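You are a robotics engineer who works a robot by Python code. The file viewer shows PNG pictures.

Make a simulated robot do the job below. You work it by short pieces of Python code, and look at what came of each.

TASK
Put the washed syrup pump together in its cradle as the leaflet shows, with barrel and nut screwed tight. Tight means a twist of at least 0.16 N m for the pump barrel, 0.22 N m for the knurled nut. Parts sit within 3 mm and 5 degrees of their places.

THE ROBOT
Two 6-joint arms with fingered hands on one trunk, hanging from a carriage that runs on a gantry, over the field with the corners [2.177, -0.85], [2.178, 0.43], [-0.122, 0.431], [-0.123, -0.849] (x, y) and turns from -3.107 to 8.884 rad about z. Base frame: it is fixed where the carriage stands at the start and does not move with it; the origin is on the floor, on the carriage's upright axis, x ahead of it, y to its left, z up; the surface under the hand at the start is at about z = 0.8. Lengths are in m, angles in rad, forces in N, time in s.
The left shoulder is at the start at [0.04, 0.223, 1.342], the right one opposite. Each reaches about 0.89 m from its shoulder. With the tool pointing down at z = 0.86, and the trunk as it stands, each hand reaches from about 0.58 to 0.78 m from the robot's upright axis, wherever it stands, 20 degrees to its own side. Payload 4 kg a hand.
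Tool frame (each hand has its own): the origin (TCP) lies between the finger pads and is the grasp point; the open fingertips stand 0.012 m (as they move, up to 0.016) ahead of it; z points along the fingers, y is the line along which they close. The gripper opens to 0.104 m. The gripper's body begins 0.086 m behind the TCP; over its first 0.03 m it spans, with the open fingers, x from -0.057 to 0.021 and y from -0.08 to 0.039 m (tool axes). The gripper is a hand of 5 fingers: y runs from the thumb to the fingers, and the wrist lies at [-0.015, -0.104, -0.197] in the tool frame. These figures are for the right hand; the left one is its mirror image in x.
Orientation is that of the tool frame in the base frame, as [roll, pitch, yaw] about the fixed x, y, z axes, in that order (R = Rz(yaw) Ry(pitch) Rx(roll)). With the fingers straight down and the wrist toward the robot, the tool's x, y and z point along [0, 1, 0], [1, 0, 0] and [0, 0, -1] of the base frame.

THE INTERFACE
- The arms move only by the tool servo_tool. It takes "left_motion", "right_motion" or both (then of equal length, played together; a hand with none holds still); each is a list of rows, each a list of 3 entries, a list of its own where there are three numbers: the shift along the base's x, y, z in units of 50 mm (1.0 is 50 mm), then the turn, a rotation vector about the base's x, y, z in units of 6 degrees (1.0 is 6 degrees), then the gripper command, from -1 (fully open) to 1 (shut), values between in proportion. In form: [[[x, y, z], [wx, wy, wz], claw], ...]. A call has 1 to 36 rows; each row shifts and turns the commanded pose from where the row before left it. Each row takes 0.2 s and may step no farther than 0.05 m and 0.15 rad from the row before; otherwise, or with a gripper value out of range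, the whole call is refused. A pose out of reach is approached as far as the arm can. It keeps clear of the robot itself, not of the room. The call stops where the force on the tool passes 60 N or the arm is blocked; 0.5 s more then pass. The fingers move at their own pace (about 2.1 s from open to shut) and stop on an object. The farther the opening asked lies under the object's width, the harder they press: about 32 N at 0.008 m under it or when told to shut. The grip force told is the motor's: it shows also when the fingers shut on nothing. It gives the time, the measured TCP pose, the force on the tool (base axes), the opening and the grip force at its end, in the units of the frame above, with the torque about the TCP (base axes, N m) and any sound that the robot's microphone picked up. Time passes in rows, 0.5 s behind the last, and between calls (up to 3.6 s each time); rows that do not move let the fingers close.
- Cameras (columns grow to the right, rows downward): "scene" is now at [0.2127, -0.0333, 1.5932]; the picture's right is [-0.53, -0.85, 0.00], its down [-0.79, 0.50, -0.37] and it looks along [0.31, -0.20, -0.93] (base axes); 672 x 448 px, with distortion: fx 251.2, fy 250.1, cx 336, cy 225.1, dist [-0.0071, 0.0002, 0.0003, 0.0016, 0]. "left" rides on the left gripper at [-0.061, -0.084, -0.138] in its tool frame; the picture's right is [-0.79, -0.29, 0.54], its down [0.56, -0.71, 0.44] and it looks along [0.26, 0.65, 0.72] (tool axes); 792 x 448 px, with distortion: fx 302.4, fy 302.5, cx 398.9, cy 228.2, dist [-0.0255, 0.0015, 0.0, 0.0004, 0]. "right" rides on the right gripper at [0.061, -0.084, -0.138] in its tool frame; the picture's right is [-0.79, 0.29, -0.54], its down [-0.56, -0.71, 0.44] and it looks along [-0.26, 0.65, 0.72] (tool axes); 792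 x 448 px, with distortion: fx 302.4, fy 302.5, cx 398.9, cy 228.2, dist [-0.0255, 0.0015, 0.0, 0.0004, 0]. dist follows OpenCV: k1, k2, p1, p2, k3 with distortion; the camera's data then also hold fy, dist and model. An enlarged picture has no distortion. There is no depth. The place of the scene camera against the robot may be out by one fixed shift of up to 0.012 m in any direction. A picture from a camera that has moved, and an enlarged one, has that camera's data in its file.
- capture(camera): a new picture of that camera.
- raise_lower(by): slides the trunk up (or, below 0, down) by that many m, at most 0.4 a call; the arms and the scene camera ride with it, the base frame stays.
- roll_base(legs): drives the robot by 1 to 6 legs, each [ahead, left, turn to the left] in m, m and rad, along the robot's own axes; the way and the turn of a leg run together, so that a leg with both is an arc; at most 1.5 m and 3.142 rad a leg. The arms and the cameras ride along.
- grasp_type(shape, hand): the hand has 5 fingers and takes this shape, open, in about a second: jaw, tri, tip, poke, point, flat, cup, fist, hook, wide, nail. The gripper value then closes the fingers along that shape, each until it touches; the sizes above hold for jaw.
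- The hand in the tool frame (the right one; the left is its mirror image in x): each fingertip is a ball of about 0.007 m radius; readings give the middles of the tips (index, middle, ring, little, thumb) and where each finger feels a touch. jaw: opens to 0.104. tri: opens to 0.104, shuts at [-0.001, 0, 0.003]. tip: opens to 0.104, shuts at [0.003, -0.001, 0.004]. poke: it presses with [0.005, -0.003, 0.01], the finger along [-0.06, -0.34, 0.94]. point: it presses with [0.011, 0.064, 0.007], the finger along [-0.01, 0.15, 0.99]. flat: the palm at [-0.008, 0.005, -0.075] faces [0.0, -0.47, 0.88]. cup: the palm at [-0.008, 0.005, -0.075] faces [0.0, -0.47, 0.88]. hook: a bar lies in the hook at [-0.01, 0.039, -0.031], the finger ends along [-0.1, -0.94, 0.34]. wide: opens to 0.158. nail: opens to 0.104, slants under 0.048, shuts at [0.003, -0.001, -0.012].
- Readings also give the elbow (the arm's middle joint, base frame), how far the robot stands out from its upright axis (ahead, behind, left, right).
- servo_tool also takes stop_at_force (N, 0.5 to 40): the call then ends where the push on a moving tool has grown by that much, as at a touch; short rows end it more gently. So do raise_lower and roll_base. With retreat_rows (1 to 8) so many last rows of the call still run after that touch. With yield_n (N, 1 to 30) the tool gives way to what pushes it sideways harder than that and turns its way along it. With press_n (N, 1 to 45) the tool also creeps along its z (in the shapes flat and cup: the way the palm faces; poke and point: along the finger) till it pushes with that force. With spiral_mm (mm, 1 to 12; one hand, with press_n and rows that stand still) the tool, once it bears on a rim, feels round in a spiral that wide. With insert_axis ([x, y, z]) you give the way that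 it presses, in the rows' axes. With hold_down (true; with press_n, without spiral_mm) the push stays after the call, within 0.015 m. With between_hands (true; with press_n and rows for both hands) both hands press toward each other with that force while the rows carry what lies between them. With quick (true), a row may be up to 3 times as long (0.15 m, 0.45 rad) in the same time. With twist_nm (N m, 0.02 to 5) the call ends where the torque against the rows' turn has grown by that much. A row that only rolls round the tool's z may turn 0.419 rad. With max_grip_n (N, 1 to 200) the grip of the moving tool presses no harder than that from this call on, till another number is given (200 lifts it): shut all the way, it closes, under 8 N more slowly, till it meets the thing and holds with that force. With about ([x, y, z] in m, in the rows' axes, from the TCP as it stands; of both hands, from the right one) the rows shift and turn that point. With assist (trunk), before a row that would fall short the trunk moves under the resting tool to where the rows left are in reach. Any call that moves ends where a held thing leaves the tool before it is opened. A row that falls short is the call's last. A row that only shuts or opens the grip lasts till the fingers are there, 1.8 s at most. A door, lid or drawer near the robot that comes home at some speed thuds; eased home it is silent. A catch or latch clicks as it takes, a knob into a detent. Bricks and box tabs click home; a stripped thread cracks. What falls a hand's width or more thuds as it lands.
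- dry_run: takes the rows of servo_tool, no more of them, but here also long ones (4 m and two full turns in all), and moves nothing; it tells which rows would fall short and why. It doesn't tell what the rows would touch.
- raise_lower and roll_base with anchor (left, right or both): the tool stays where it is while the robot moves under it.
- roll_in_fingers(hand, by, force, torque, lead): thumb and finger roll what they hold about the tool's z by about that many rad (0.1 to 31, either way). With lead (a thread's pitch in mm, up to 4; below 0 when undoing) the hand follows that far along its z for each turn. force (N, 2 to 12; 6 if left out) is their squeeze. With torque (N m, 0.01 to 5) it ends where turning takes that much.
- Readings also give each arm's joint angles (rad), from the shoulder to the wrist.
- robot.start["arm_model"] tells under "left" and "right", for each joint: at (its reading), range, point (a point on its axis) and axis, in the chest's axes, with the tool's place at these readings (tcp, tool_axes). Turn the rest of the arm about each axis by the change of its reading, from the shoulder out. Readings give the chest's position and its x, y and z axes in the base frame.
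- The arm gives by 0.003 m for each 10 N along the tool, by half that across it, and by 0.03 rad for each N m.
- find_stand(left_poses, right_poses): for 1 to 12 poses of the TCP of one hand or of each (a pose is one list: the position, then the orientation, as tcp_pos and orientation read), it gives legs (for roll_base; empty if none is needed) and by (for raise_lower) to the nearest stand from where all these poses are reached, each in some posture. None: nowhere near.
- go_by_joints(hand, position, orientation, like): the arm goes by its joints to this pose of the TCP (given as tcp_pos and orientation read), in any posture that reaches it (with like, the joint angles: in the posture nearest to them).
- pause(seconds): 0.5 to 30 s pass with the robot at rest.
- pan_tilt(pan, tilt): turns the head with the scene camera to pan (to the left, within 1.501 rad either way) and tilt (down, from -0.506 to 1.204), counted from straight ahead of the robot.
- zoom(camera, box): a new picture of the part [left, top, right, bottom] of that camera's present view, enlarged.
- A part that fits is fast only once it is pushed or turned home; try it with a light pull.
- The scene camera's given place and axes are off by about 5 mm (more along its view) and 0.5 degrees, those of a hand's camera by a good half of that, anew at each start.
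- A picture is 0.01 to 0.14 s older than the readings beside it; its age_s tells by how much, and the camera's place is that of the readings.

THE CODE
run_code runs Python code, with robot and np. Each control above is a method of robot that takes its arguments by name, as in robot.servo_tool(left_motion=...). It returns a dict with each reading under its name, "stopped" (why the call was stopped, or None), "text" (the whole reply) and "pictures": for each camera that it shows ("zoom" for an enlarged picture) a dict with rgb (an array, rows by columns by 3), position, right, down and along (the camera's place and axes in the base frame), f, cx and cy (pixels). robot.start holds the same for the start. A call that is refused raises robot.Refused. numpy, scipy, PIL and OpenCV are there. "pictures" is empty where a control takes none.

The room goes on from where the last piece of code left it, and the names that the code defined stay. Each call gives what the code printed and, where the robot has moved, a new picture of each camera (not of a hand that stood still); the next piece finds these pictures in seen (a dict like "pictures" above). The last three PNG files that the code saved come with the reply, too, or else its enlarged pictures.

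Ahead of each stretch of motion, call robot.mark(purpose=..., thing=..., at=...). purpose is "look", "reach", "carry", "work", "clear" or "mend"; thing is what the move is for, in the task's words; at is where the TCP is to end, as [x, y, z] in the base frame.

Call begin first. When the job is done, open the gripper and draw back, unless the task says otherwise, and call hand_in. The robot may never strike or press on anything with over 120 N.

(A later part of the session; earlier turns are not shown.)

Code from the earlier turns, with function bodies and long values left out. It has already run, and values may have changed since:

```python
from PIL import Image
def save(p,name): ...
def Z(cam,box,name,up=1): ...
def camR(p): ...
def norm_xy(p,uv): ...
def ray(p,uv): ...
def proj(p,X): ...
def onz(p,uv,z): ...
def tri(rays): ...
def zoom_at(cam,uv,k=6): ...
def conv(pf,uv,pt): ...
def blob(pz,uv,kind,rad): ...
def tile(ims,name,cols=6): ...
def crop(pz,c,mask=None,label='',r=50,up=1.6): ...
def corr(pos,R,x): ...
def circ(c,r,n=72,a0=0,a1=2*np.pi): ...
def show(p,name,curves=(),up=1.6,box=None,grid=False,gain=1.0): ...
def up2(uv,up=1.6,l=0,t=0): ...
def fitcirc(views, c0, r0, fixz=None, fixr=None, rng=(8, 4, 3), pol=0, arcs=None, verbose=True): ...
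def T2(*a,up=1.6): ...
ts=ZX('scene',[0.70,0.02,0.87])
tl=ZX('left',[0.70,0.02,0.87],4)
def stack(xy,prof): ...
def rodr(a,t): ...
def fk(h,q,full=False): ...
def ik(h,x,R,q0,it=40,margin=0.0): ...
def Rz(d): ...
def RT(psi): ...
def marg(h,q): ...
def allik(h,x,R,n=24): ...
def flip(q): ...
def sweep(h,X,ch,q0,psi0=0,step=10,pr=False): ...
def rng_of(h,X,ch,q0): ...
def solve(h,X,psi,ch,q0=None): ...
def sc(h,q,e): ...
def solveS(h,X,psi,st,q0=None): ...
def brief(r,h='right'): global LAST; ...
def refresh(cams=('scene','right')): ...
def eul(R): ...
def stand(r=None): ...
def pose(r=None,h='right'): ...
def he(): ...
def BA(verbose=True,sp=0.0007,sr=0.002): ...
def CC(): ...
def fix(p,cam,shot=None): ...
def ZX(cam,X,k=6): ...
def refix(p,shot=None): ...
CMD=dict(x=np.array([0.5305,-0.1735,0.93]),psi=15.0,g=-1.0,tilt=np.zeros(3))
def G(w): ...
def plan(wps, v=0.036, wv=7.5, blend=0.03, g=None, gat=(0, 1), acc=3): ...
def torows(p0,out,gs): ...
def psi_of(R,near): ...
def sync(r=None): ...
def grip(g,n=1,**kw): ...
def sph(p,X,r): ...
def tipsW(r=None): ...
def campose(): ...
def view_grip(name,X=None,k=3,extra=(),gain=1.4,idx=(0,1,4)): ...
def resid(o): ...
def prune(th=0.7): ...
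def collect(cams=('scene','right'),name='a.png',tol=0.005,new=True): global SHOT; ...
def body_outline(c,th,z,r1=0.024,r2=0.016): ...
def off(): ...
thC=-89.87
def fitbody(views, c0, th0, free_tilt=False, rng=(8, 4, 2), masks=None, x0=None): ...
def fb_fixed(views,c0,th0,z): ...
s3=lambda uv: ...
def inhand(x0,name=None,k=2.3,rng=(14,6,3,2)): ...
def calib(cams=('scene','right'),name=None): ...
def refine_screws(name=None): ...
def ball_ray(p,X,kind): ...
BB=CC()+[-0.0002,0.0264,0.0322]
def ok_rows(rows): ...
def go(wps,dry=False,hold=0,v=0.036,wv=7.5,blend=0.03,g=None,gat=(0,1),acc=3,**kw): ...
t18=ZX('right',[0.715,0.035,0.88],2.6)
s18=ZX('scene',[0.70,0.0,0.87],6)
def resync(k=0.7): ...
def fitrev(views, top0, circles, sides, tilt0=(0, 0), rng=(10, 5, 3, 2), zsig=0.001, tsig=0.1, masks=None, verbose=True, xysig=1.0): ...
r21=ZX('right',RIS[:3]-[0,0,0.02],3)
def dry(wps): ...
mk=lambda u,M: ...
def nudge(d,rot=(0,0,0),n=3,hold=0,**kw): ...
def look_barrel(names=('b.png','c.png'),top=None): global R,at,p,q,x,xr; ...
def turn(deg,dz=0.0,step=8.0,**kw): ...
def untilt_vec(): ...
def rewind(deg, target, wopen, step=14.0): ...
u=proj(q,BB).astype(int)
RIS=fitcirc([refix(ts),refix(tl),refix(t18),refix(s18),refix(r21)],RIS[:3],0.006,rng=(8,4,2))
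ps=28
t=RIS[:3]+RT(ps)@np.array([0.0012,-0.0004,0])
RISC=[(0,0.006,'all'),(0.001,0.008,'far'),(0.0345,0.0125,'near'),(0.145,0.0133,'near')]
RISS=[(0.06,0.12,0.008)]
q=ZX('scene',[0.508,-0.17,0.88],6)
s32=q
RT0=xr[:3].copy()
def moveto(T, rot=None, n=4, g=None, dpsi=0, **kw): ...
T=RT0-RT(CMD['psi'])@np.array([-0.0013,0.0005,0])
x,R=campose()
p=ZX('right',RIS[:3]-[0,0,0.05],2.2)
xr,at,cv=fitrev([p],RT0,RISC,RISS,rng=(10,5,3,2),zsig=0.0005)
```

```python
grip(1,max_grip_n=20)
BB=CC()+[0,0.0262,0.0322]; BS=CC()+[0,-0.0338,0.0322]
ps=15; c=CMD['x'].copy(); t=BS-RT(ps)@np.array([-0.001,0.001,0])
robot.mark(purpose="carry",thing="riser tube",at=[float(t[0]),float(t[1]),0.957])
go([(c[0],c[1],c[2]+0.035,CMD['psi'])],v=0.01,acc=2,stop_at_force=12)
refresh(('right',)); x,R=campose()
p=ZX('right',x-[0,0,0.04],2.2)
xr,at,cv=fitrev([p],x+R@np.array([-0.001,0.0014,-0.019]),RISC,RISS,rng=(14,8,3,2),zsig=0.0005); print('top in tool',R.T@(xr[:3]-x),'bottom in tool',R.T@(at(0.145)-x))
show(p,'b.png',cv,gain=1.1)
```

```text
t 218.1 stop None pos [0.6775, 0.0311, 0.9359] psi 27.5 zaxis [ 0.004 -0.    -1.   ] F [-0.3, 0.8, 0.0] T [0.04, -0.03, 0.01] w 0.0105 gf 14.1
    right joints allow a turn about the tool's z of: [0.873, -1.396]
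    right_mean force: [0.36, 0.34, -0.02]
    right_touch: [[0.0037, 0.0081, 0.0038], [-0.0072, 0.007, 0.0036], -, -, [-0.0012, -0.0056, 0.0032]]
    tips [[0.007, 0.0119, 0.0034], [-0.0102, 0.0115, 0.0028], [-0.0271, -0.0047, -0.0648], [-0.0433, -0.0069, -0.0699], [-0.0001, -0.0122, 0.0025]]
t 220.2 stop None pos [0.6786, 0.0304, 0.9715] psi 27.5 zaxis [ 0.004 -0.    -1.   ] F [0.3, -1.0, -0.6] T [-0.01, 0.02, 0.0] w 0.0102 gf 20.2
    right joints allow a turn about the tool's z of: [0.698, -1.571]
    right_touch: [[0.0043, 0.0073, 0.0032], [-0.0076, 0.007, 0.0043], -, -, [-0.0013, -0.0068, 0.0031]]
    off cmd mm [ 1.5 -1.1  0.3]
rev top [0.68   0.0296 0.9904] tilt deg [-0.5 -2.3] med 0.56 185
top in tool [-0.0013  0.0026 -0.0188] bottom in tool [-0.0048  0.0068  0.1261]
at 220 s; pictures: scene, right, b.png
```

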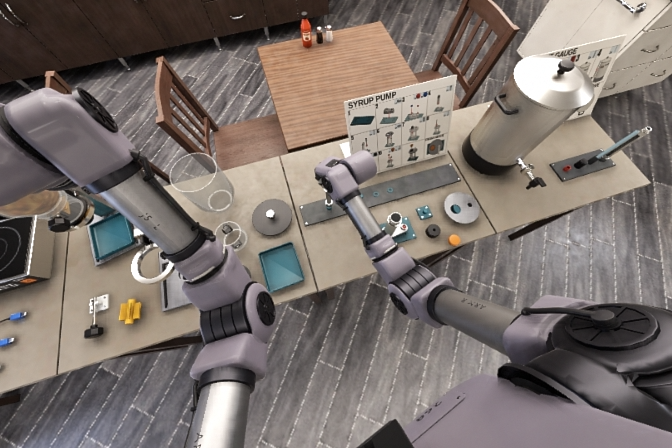

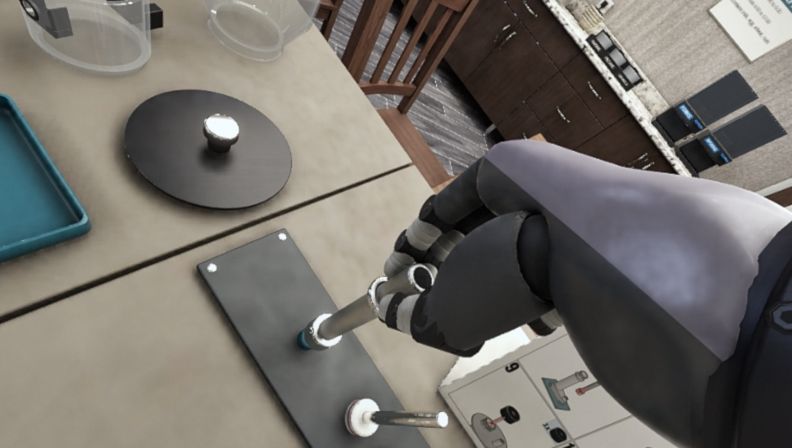

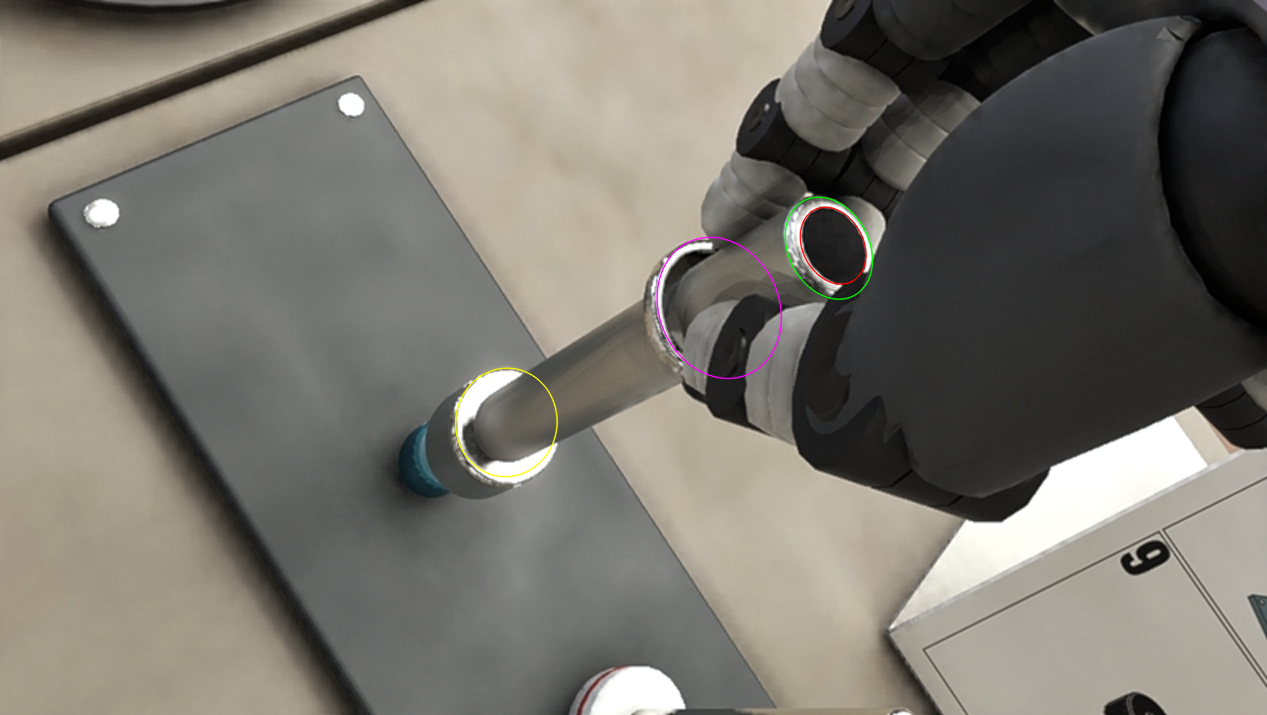

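```python
RISC=[(0,0.006,'all'),(0.001,0.008,'far'),(0.1285,0.0133,'all'),(0.145,0.0133,'near')]
xr,at,cv=fitrev([p],x+R@np.array([-0.001,0.0018,-0.019]),RISC,RISS,rng=(6,4,2),zsig=0.0005); bt=R.T@(at(0.145)-x); tt=R.T@(xr[:3]-x); print('top in tool',tt,'bottom in tool',bt)
show(p,'a.png',cv,gain=1.1)
resync(); t=BS-RT(ps)@bt
go([(CMD['x'][0],CMD['x'][1],1.02,26),(0.635,-0.055,1.022,22),(0.565,-0.20,1.015,ps),(t[0],t[1],1.005,ps),(t[0],t[1],0.9765,ps)],v=0.026,blend=[0.025,0.04,0.04,0.015])
def look_rod(C,S,L,tt,target,names=('b.png','c.png'),tilt0=(0,0),rng=(7,4,2),usescene=True,dmin=0.07):
    global p,q,xr,at,x,R
    calib(); x,R=campose()
    p=ZX('right',x-[0,0,0.06],2.0); q=ZX('scene',x-[0,0,0.07],6)
    xr,at,cv=fitrev([p,q] if usescene else [p],x+R@tt,C,S,tilt0=tilt0,rng=rng,masks=[None,lambda u,M:M[:,2]<-dmin],zsig=0.001)
    print('top in tool',R.T@(xr[:3]-x),'bottom-target',at(L)-target,'top-target',xr[:3]-target)
    u=proj(q,target).astype(int); show(q,names[1],cv[2:]+[circ(target,0.0103)],up=5,box=(u[0]-100,u[1]-85,u[0]+100,u[1]+55))
    show(p,names[0],cv+[circ(target,0.0103)],gain=1.15)
x,R=pose(); ax=R@(tt-bt); ax/=np.linalg.norm(ax)
look_rod(RISC,RISS,0.145,tt,BS,tilt0=(-ax[1],ax[0]))
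```

```text
rev top [0.68   0.0295 0.9906] tilt deg [-0.39  1.25] med 0.41 222
top in tool [-0.0014  0.0026 -0.019 ] bottom in tool [-0.0004 -0.0011  0.1259]
t 224.0 stop None pos [0.5093, -0.2026, 0.9748] psi 15.4 zaxis [ 0.004 -0.    -1.   ] F [-0.3, -0.9, -1.8] T [-0.02, 0.0, -0.02] w 0.0103 gf 19.6
    right joints allow a turn about the tool's z of: [1.92, -2.094]
    right_touch: [[0.0026, 0.0088, 0.0037], [-0.0073, 0.007, 0.0045], -, -, [-0.0012, -0.0067, 0.0038]]
    off cmd mm [ 0.2  0.2 -1.7]
cost 92.0 n 390 rms 0.08 mm
right [-0.0025  0.0005  0.0005  0.0005 -0.0006  0.0007] sd [0.0004 0.0004 0.0004 0.0012 0.0013 0.0012]
cradle [ 0.5082 -0.1697  0.8105] [0.0002 0.0002 0.0005] red [0.5897 0.0673 0.8084] blue [ 0.5884 -0.2532  0.8098]
shots {31: [0.5, 0.7, -0.0, -1.1, 0.8, -1.3], 32: [-0.2, -0.2, -0.1, 0.5, -0.5, 0.2], 33: [-0.4, -0.6, -0.7, 0.2, -0.6, 0.2]}
cam in tool [ 0.0602 -0.084  -0.1391] [-0.6132  0.8274  2.4583]
rev top [ 0.5114 -0.2039  0.9955] tilt deg [0.39 1.47] med 0.44 357
top in tool [-0.0018  0.0024 -0.0191] bottom-target [-0.0005  0.0006  0.0079] top-target [ 0.0032 -0.0004  0.1528]
at 224 s; pictures: scene, right, a.png, c.png, b.png
```

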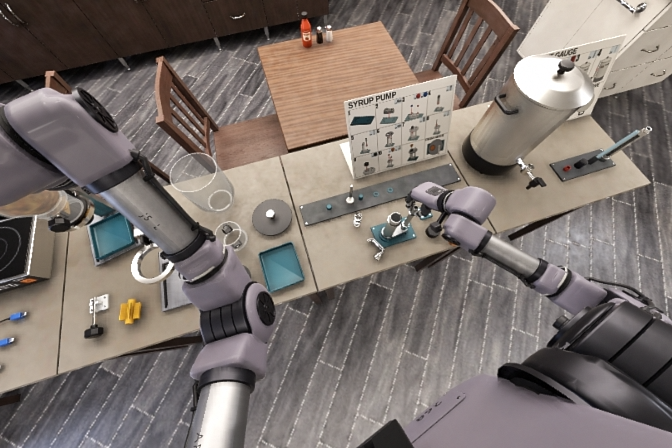

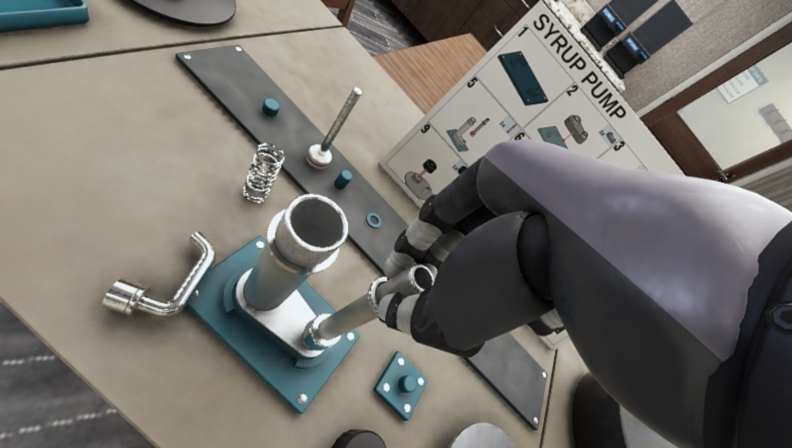

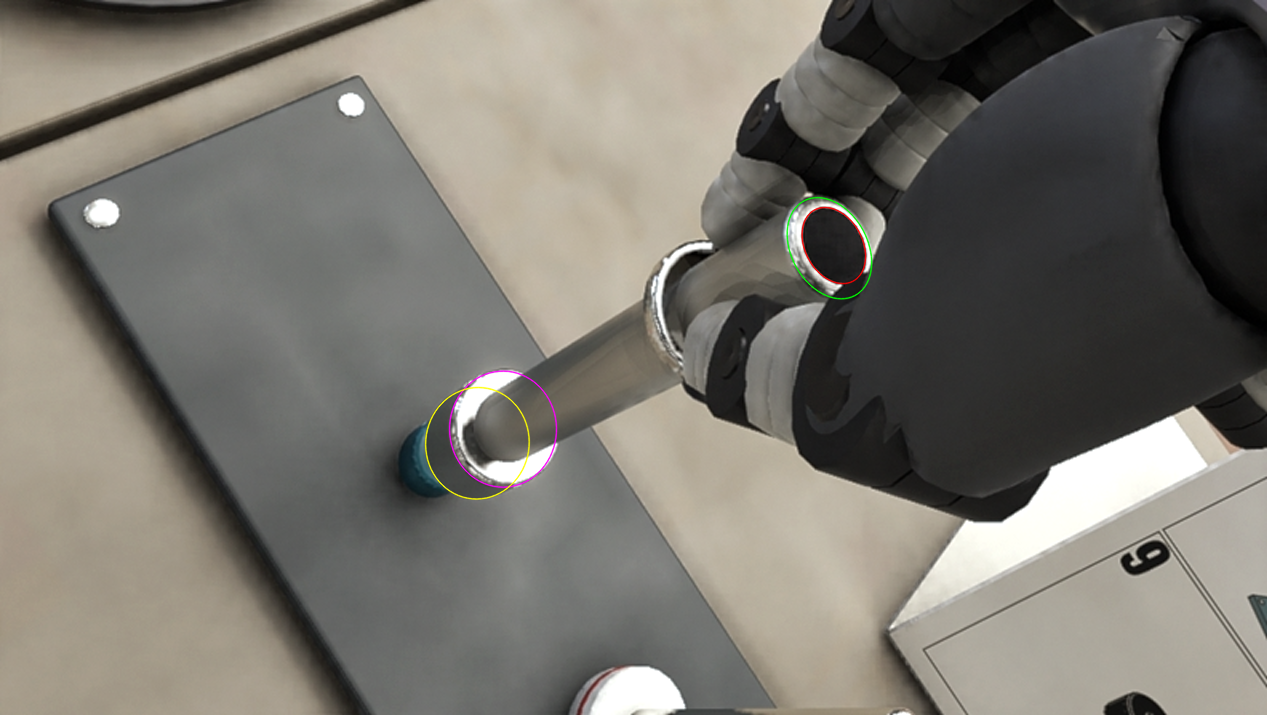

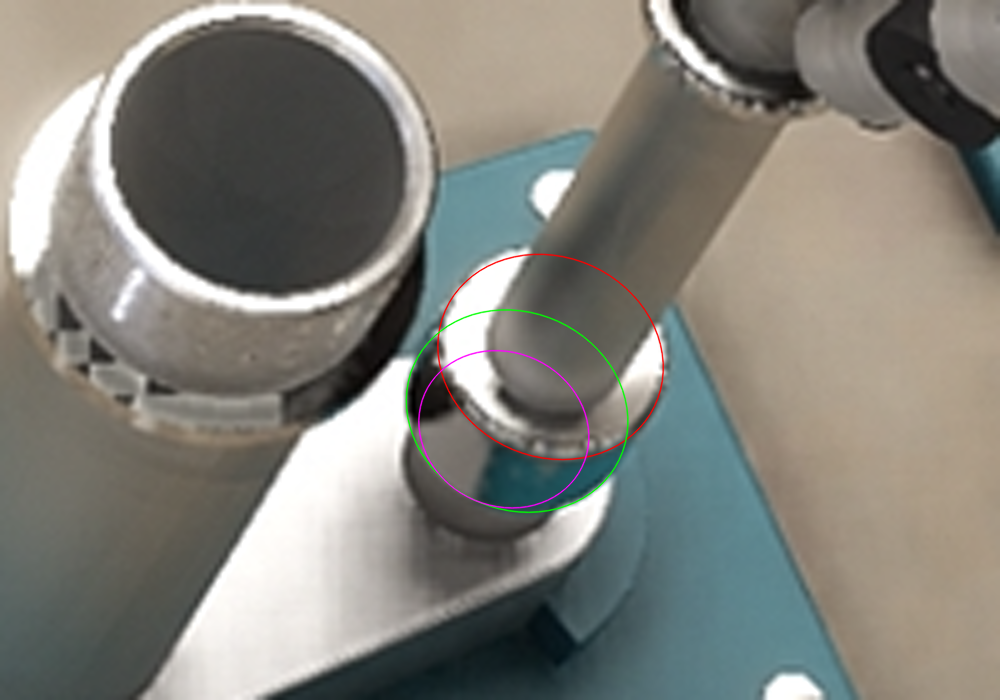

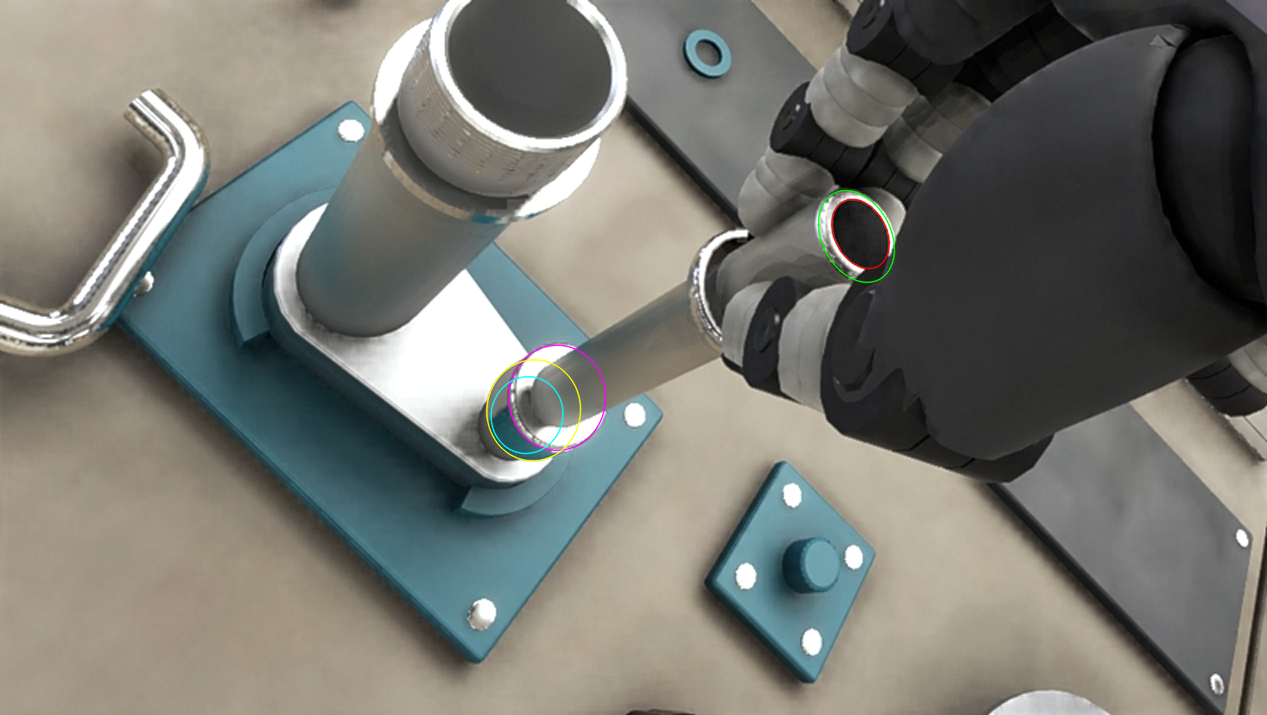

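```python
pz=ZX('right',[0.508,-0.17,0.84],4)
mk2=lambda u,M: (M[:,2]<-0.005)&(M[:,1]<0.0)|((M[:,2]<-0.005)&(M[:,0]>0.025)&(M[:,0]<0.045))
xb,cvb=fitbody([pz],BB-[0,0,0.0007],thC,False,rng=(6,3,2),masks=[mk2]); print('body',xb[:3]-BB, 'small',xb[:2]+0.06*np.array([np.cos(xb[3]),np.sin(xb[3])])-BS[:2])
sb=fitcirc([refix(s32)],BS,0.0077,fixz=BS[2],rng=(5,3,2)); print('scene small boss',sb[:3]-BS)
show(pz,'a.png',cvb[:1]+[circ(sb[:3]-[0,0,0.012],0.0103)])
bz=ZX('right',[0.508,-0.143,0.94],2.5)
BT=fitcirc([bz,q,refix(s32)],[0.5083,-0.1435,0.965],0.0155,rng=(8,4,2)); print(BT[:3]-BB)
show(bz,'b.png',[circ(BT[:3],BT[3]),circ(BT[:3]-[0,0,0.022],0.0225)])
```

```text
body [ 0.509  -0.1436  0.8423] dir -91.48 tilt deg [-0.  0.] med 0.26 93
body [ 0.0009 -0.0001 -0.0004] small [-0.0007 -0.0001]
circle [ 0.5078 -0.2041  0.8427  0.0078] medres px 0.01 n 91
scene small boss [-0.0003 -0.0006  0.    ]
circle [ 0.5096 -0.1439  0.9647  0.0157] medres px 0.46 n 253
[ 0.0014 -0.0005  0.122 ]
at 224 s; pictures: a.png, b.png
```

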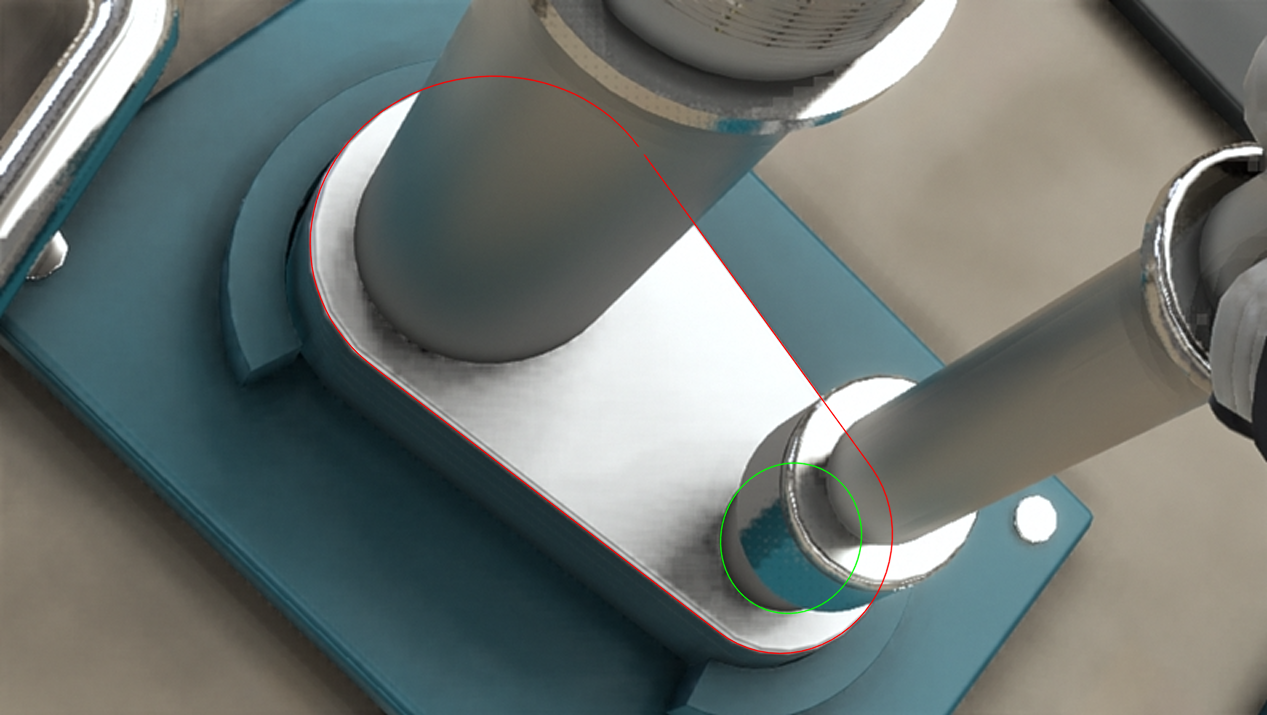

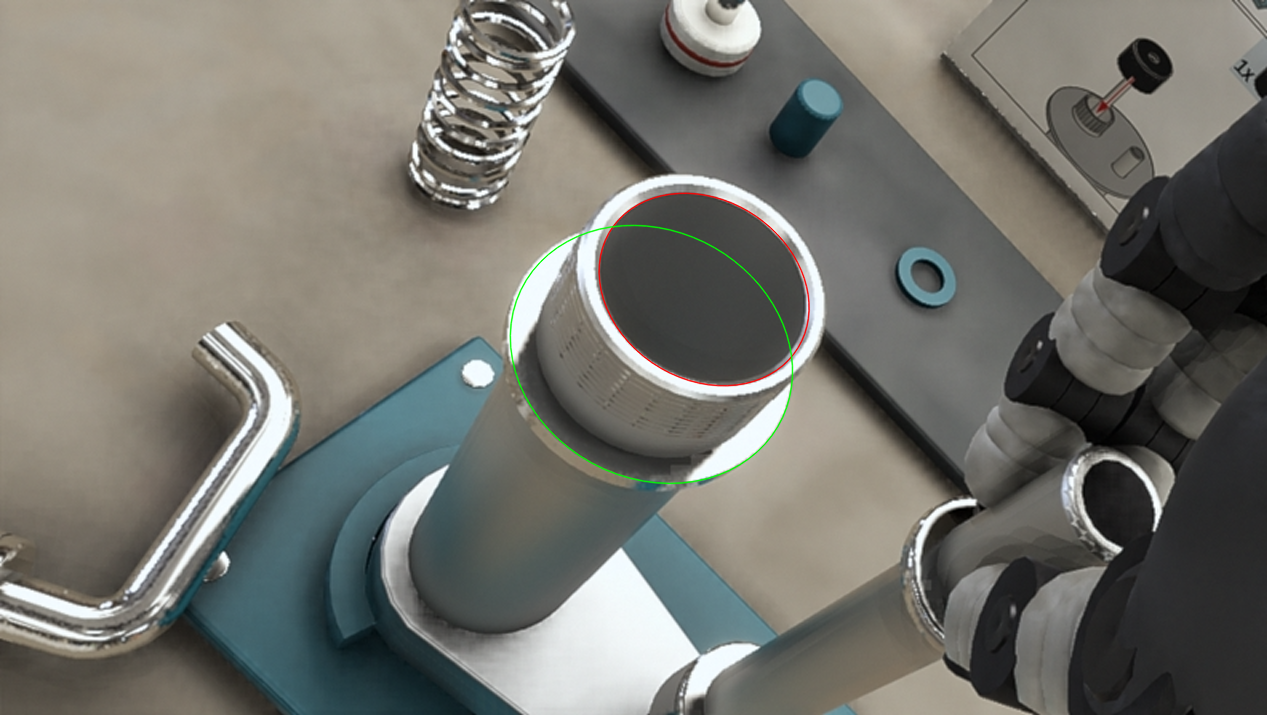

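```python
BB=np.array([0.509,-0.1436,0.8427]); BS=np.array([0.5076,-0.2037,0.8427])
nudge([-0.0033,0.0,-0.0045],[-0.39,-1.47,0],n=3)
look_rod(RISC,RISS,0.145,np.array([-0.0018,0.0024,-0.0191]),BS)
```

```text
t 225.0 stop None pos [0.5069, -0.2023, 0.9725] psi 15.4 zaxis [ 0.027 -0.006 -1.   ] F [0.3, 0.1, -1.2] T [0.0, 0.04, -0.02] w 0.0103 gf 20.9
    right joints allow a turn about the tool's z of: [2.094, -2.094]
    right_touch: [[0.0028, 0.0083, 0.0032], [-0.0074, 0.0075, 0.0038], -, -, [-0.0009, -0.0076, 0.0035]]
cost 95.1 n 403 rms 0.08 mm
right [-0.0026  0.0006  0.0006  0.0006 -0.0003  0.0007] sd [0.0004 0.0004 0.0004 0.0011 0.0012 0.0012]
cradle [ 0.5082 -0.1697  0.8105] [0.0002 0.0002 0.0005] red [0.5897 0.0673 0.8084] blue [ 0.5884 -0.2532  0.8098]
shots {31: [0.5, 0.7, -0.0, -1.1, 0.8, -1.3], 32: [-0.2, -0.2, -0.1, 0.4, -0.6, 0.2], 33: [-0.5, -0.6, -0.8, 0.2, -0.7, 0.3], 34: [0.3, 0.6, 0.8, 0.9, 0.5, -0.4]}
cam in tool [ 0.0613 -0.085  -0.1378] [-0.6131  0.8283  2.458 ]
rev top [ 0.508  -0.2041  0.9913] tilt deg [ 0.1 -0. ] med 0.46 352
top in tool [-0.0017  0.0021 -0.0194] bottom-target [ 0.0004 -0.0002  0.0036] top-target [ 0.0004 -0.0004  0.1486]
at 225 s; pictures: scene, right, c.png, b.png
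```

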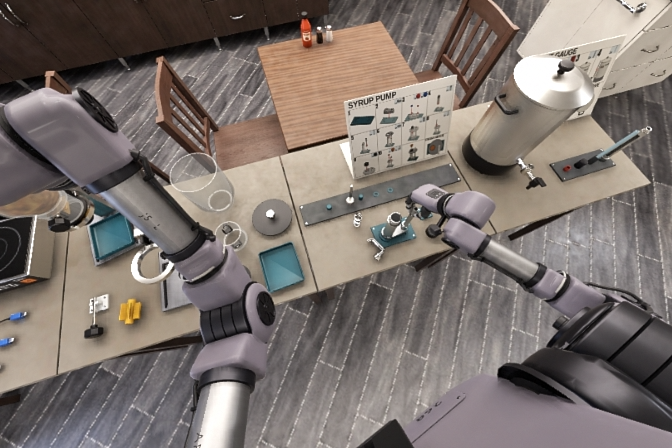

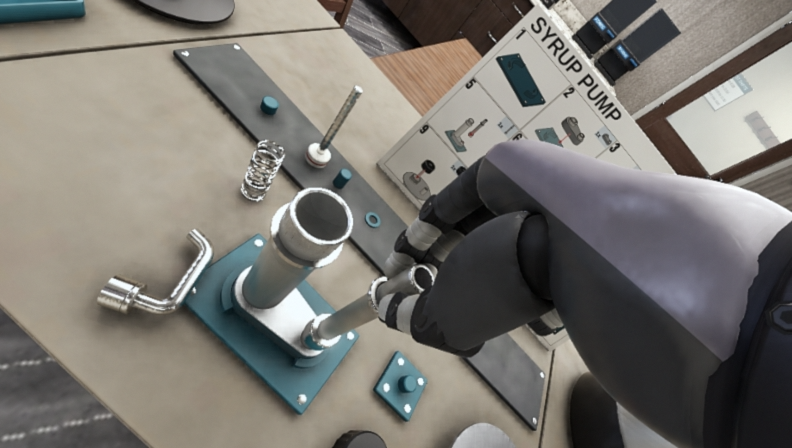

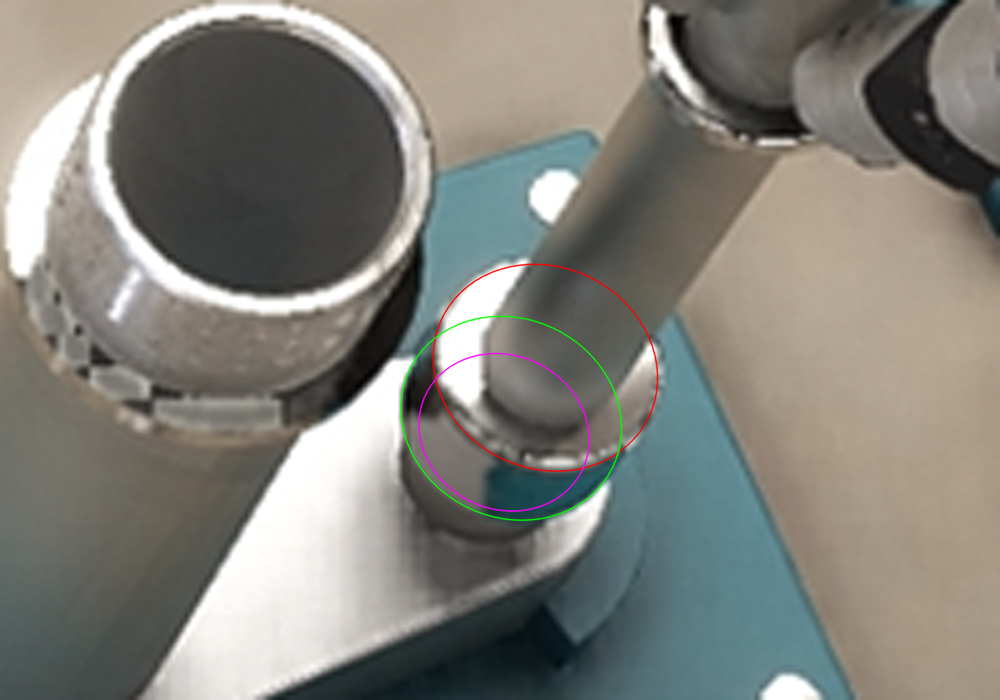

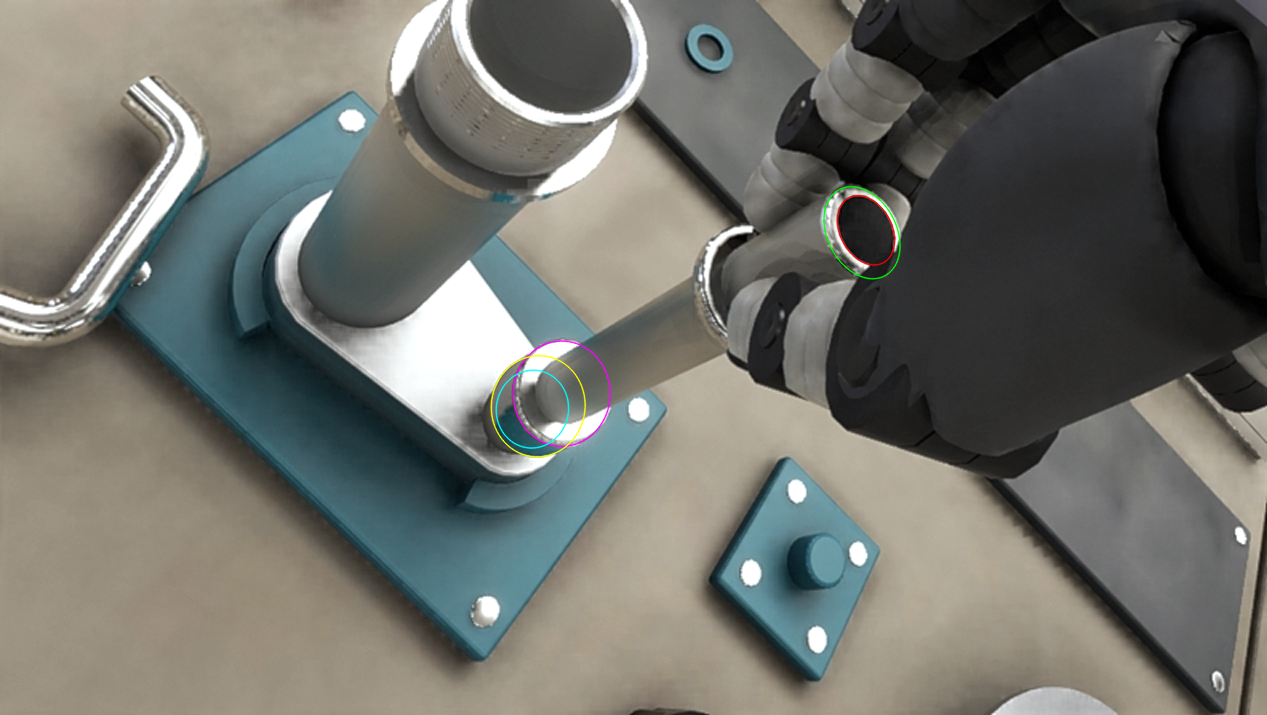

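```python
import inspect
r=robot.capture(camera='scene'); Image.fromarray(np.asarray(r['pictures']['scene']['rgb']).astype(np.uint8)).resize((1344,896)).save('a.png')
r=robot.capture(camera='right'); Image.fromarray(np.asarray(r['pictures']['right']['rgb']).astype(np.uint8)).resize((1584,896)).save('b.png')
print(r['text'])
```

```text
taken
at 225 s; pictures: a.png, b.png
```

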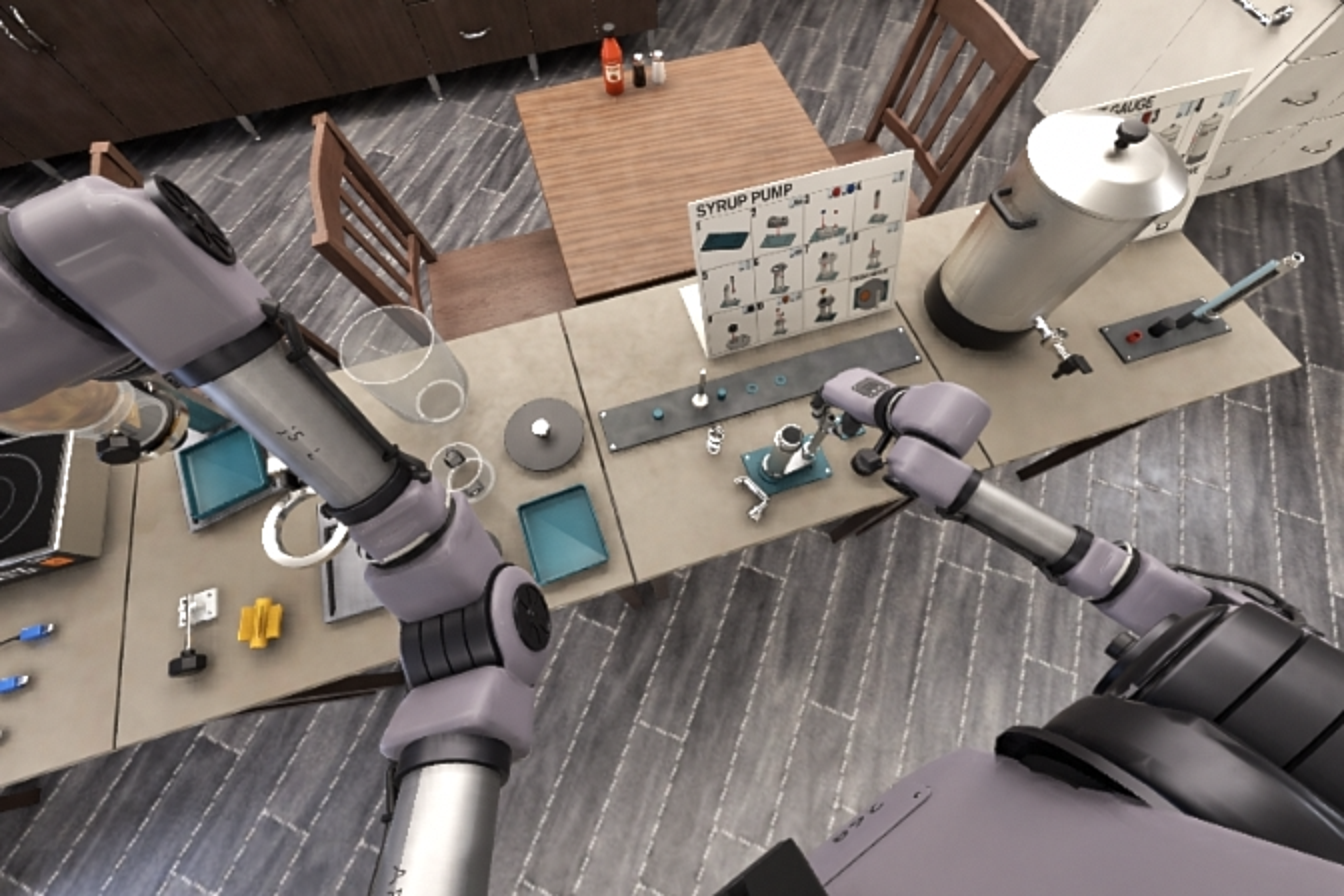

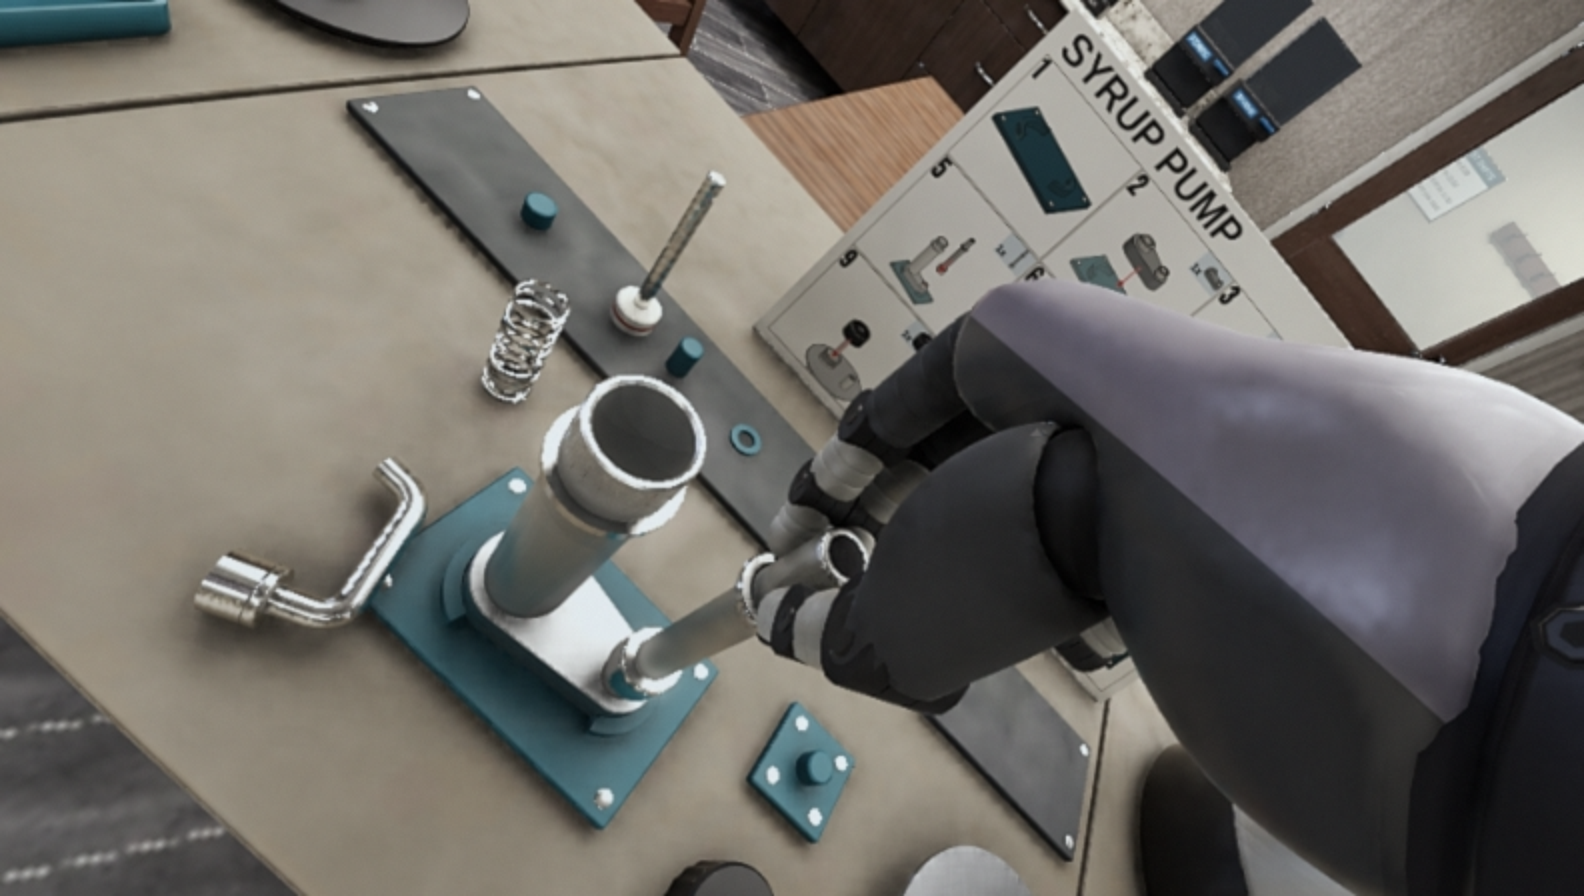

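```python
robot.mark(purpose="carry",thing="riser tube",at=[0.5067,-0.2022,0.957])
r=nudge([-0.0002,0.0001,-0.019],n=10,stop_at_force=8)
print(r['text'])
look_rod(RISC,RISS,0.145,np.array([-0.0018,0.0024,-0.0191]),BS)
```

```text
t 227.6 stop stopped in row 10 (right hand): the force on the tool changed by as much as was asked; the commanded pose now lies on the row's line, as far along as the tool got pos [0.506, -0.2027, 0.9588] psi 15.4 zaxis [ 0.027 -0.006 -1.   ] F [-1.1, -1.0, 0.9] T [0.0, 0.01, 0.0] w 0.0105 gf 19.9
    right joints allow a turn about the tool's z of: [2.094, -2.094] | heard: snap | stopped in row 10 (right hand): the force on the tool changed by as much as was asked; the commanded pose now lies on the row's line, as far along as the tool got
    right_touch: [[0.0029, 0.0081, 0.004], [-0.0074, 0.0072, 0.0054], -, -, [-0.0011, -0.007, 0.0031]]
clock: 227.6
left_tcp_pos: [0.596, 0.3936, 1.312]
left_orientation: [-3.14, 0.0, 1.832]
left_force: [-0.1, -0.4, -0.7]
left_torque: [0.0, 0.02, -0.01]
left_width: 0.1036
left_finger_force: 0.0
left_shape: jaw
left_fingertips: [[-0.0111, 0.058, 0.0025], [0.0105, 0.0585, 0.0035], [0.031, 0.0592, -0.0001], [0.0547, 0.0557, -0.0186], [0.0003, -0.058, 0.0018]]
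left_joint angles: [0.899, -0.377, 0.0, 1.663, -0.387, -1.911, -0.037]
left_elbow: [0.3217, 0.2715, 1.2659]
right_tcp_pos: [0.506, -0.2027, 0.9588]
right_orientation: [3.117, 0.013, 1.839]
right_force: [-1.1, -1.0, 0.9]
right_torque: [0.0, 0.01, 0.0]
right_width: 0.0105
right_finger_force: 19.9
right_shape: tri
right_fingertips: [[0.005, 0.0106, 0.0028], [-0.0108, 0.0107, 0.0034], [-0.027, -0.0036, -0.0657], [-0.0433, -0.0069, -0.0699], [0.0004, -0.012, 0.0019]]
right_touch: [[0.0029, 0.0081, 0.004], [-0.0074, 0.0072, 0.0054], -, -, [-0.0011, -0.007, 0.0031]]
right_joint angles: [-0.496, 0.675, 0.0, 2.056, 0.33, -0.84, 0.394]
right_elbow: [0.1034, -0.3397, 1.194]
right joints allow a turn about the tool's z of: [2.094, -2.094]
trunk travel left (down, up): [-0.777, 0.023]
robot x, y, heading: [0.0495, 0.1023, 0.261]
stands out: [0.682, 0.128, 0.295, 0.515]
chest position: [0.0494, 0.1003, 1.4425]
chest axes: [[0.9661, 0.2582, -0.0001], [-0.2582, 0.9661, -0.0001], [0.0001, 0.0001, 1.0]]
head pan, tilt: [-0.564, 1.19]
heard: snap
stopped in row 10 (right hand): the force on the tool changed by as much as was asked; the commanded pose now lies on the row's line, as far along as the tool got
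cost 96.9 n 415 rms 0.08 mm
right [-0.0026  0.0006  0.0006  0.0006 -0.0003  0.0007] sd [0.0004 0.0004 0.0004 0.0011 0.0012 0.0012]
cradle [ 0.5082 -0.1697  0.8105] [0.0002 0.0002 0.0005] red [0.5897 0.0673 0.8084] blue [ 0.5884 -0.2532  0.8098]
shots {32: [-0.2, -0.2, -0.1, 0.4, -0.6, 0.2], 33: [-0.5, -0.6, -0.8, 0.2, -0.7, 0.3], 34: [0.3, 0.6, 0.8, 0.9, 0.5, -0.4], 35: [0.3, 0.2, 0.2, -0.0, 0.2, -0.6]}
cam in tool [ 0.062  -0.0839 -0.1366] [-0.613   0.8276  2.4579]
rev top [ 0.5076 -0.2034  0.9768] tilt deg [0.02 0.15] med 0.49 336
top in tool [-0.0018  0.002  -0.0193] bottom-target [-0.0004  0.0003 -0.0109] top-target [-0.      0.0003  0.1341]
at 228 s; pictures: scene, right, c.png, b.png
```

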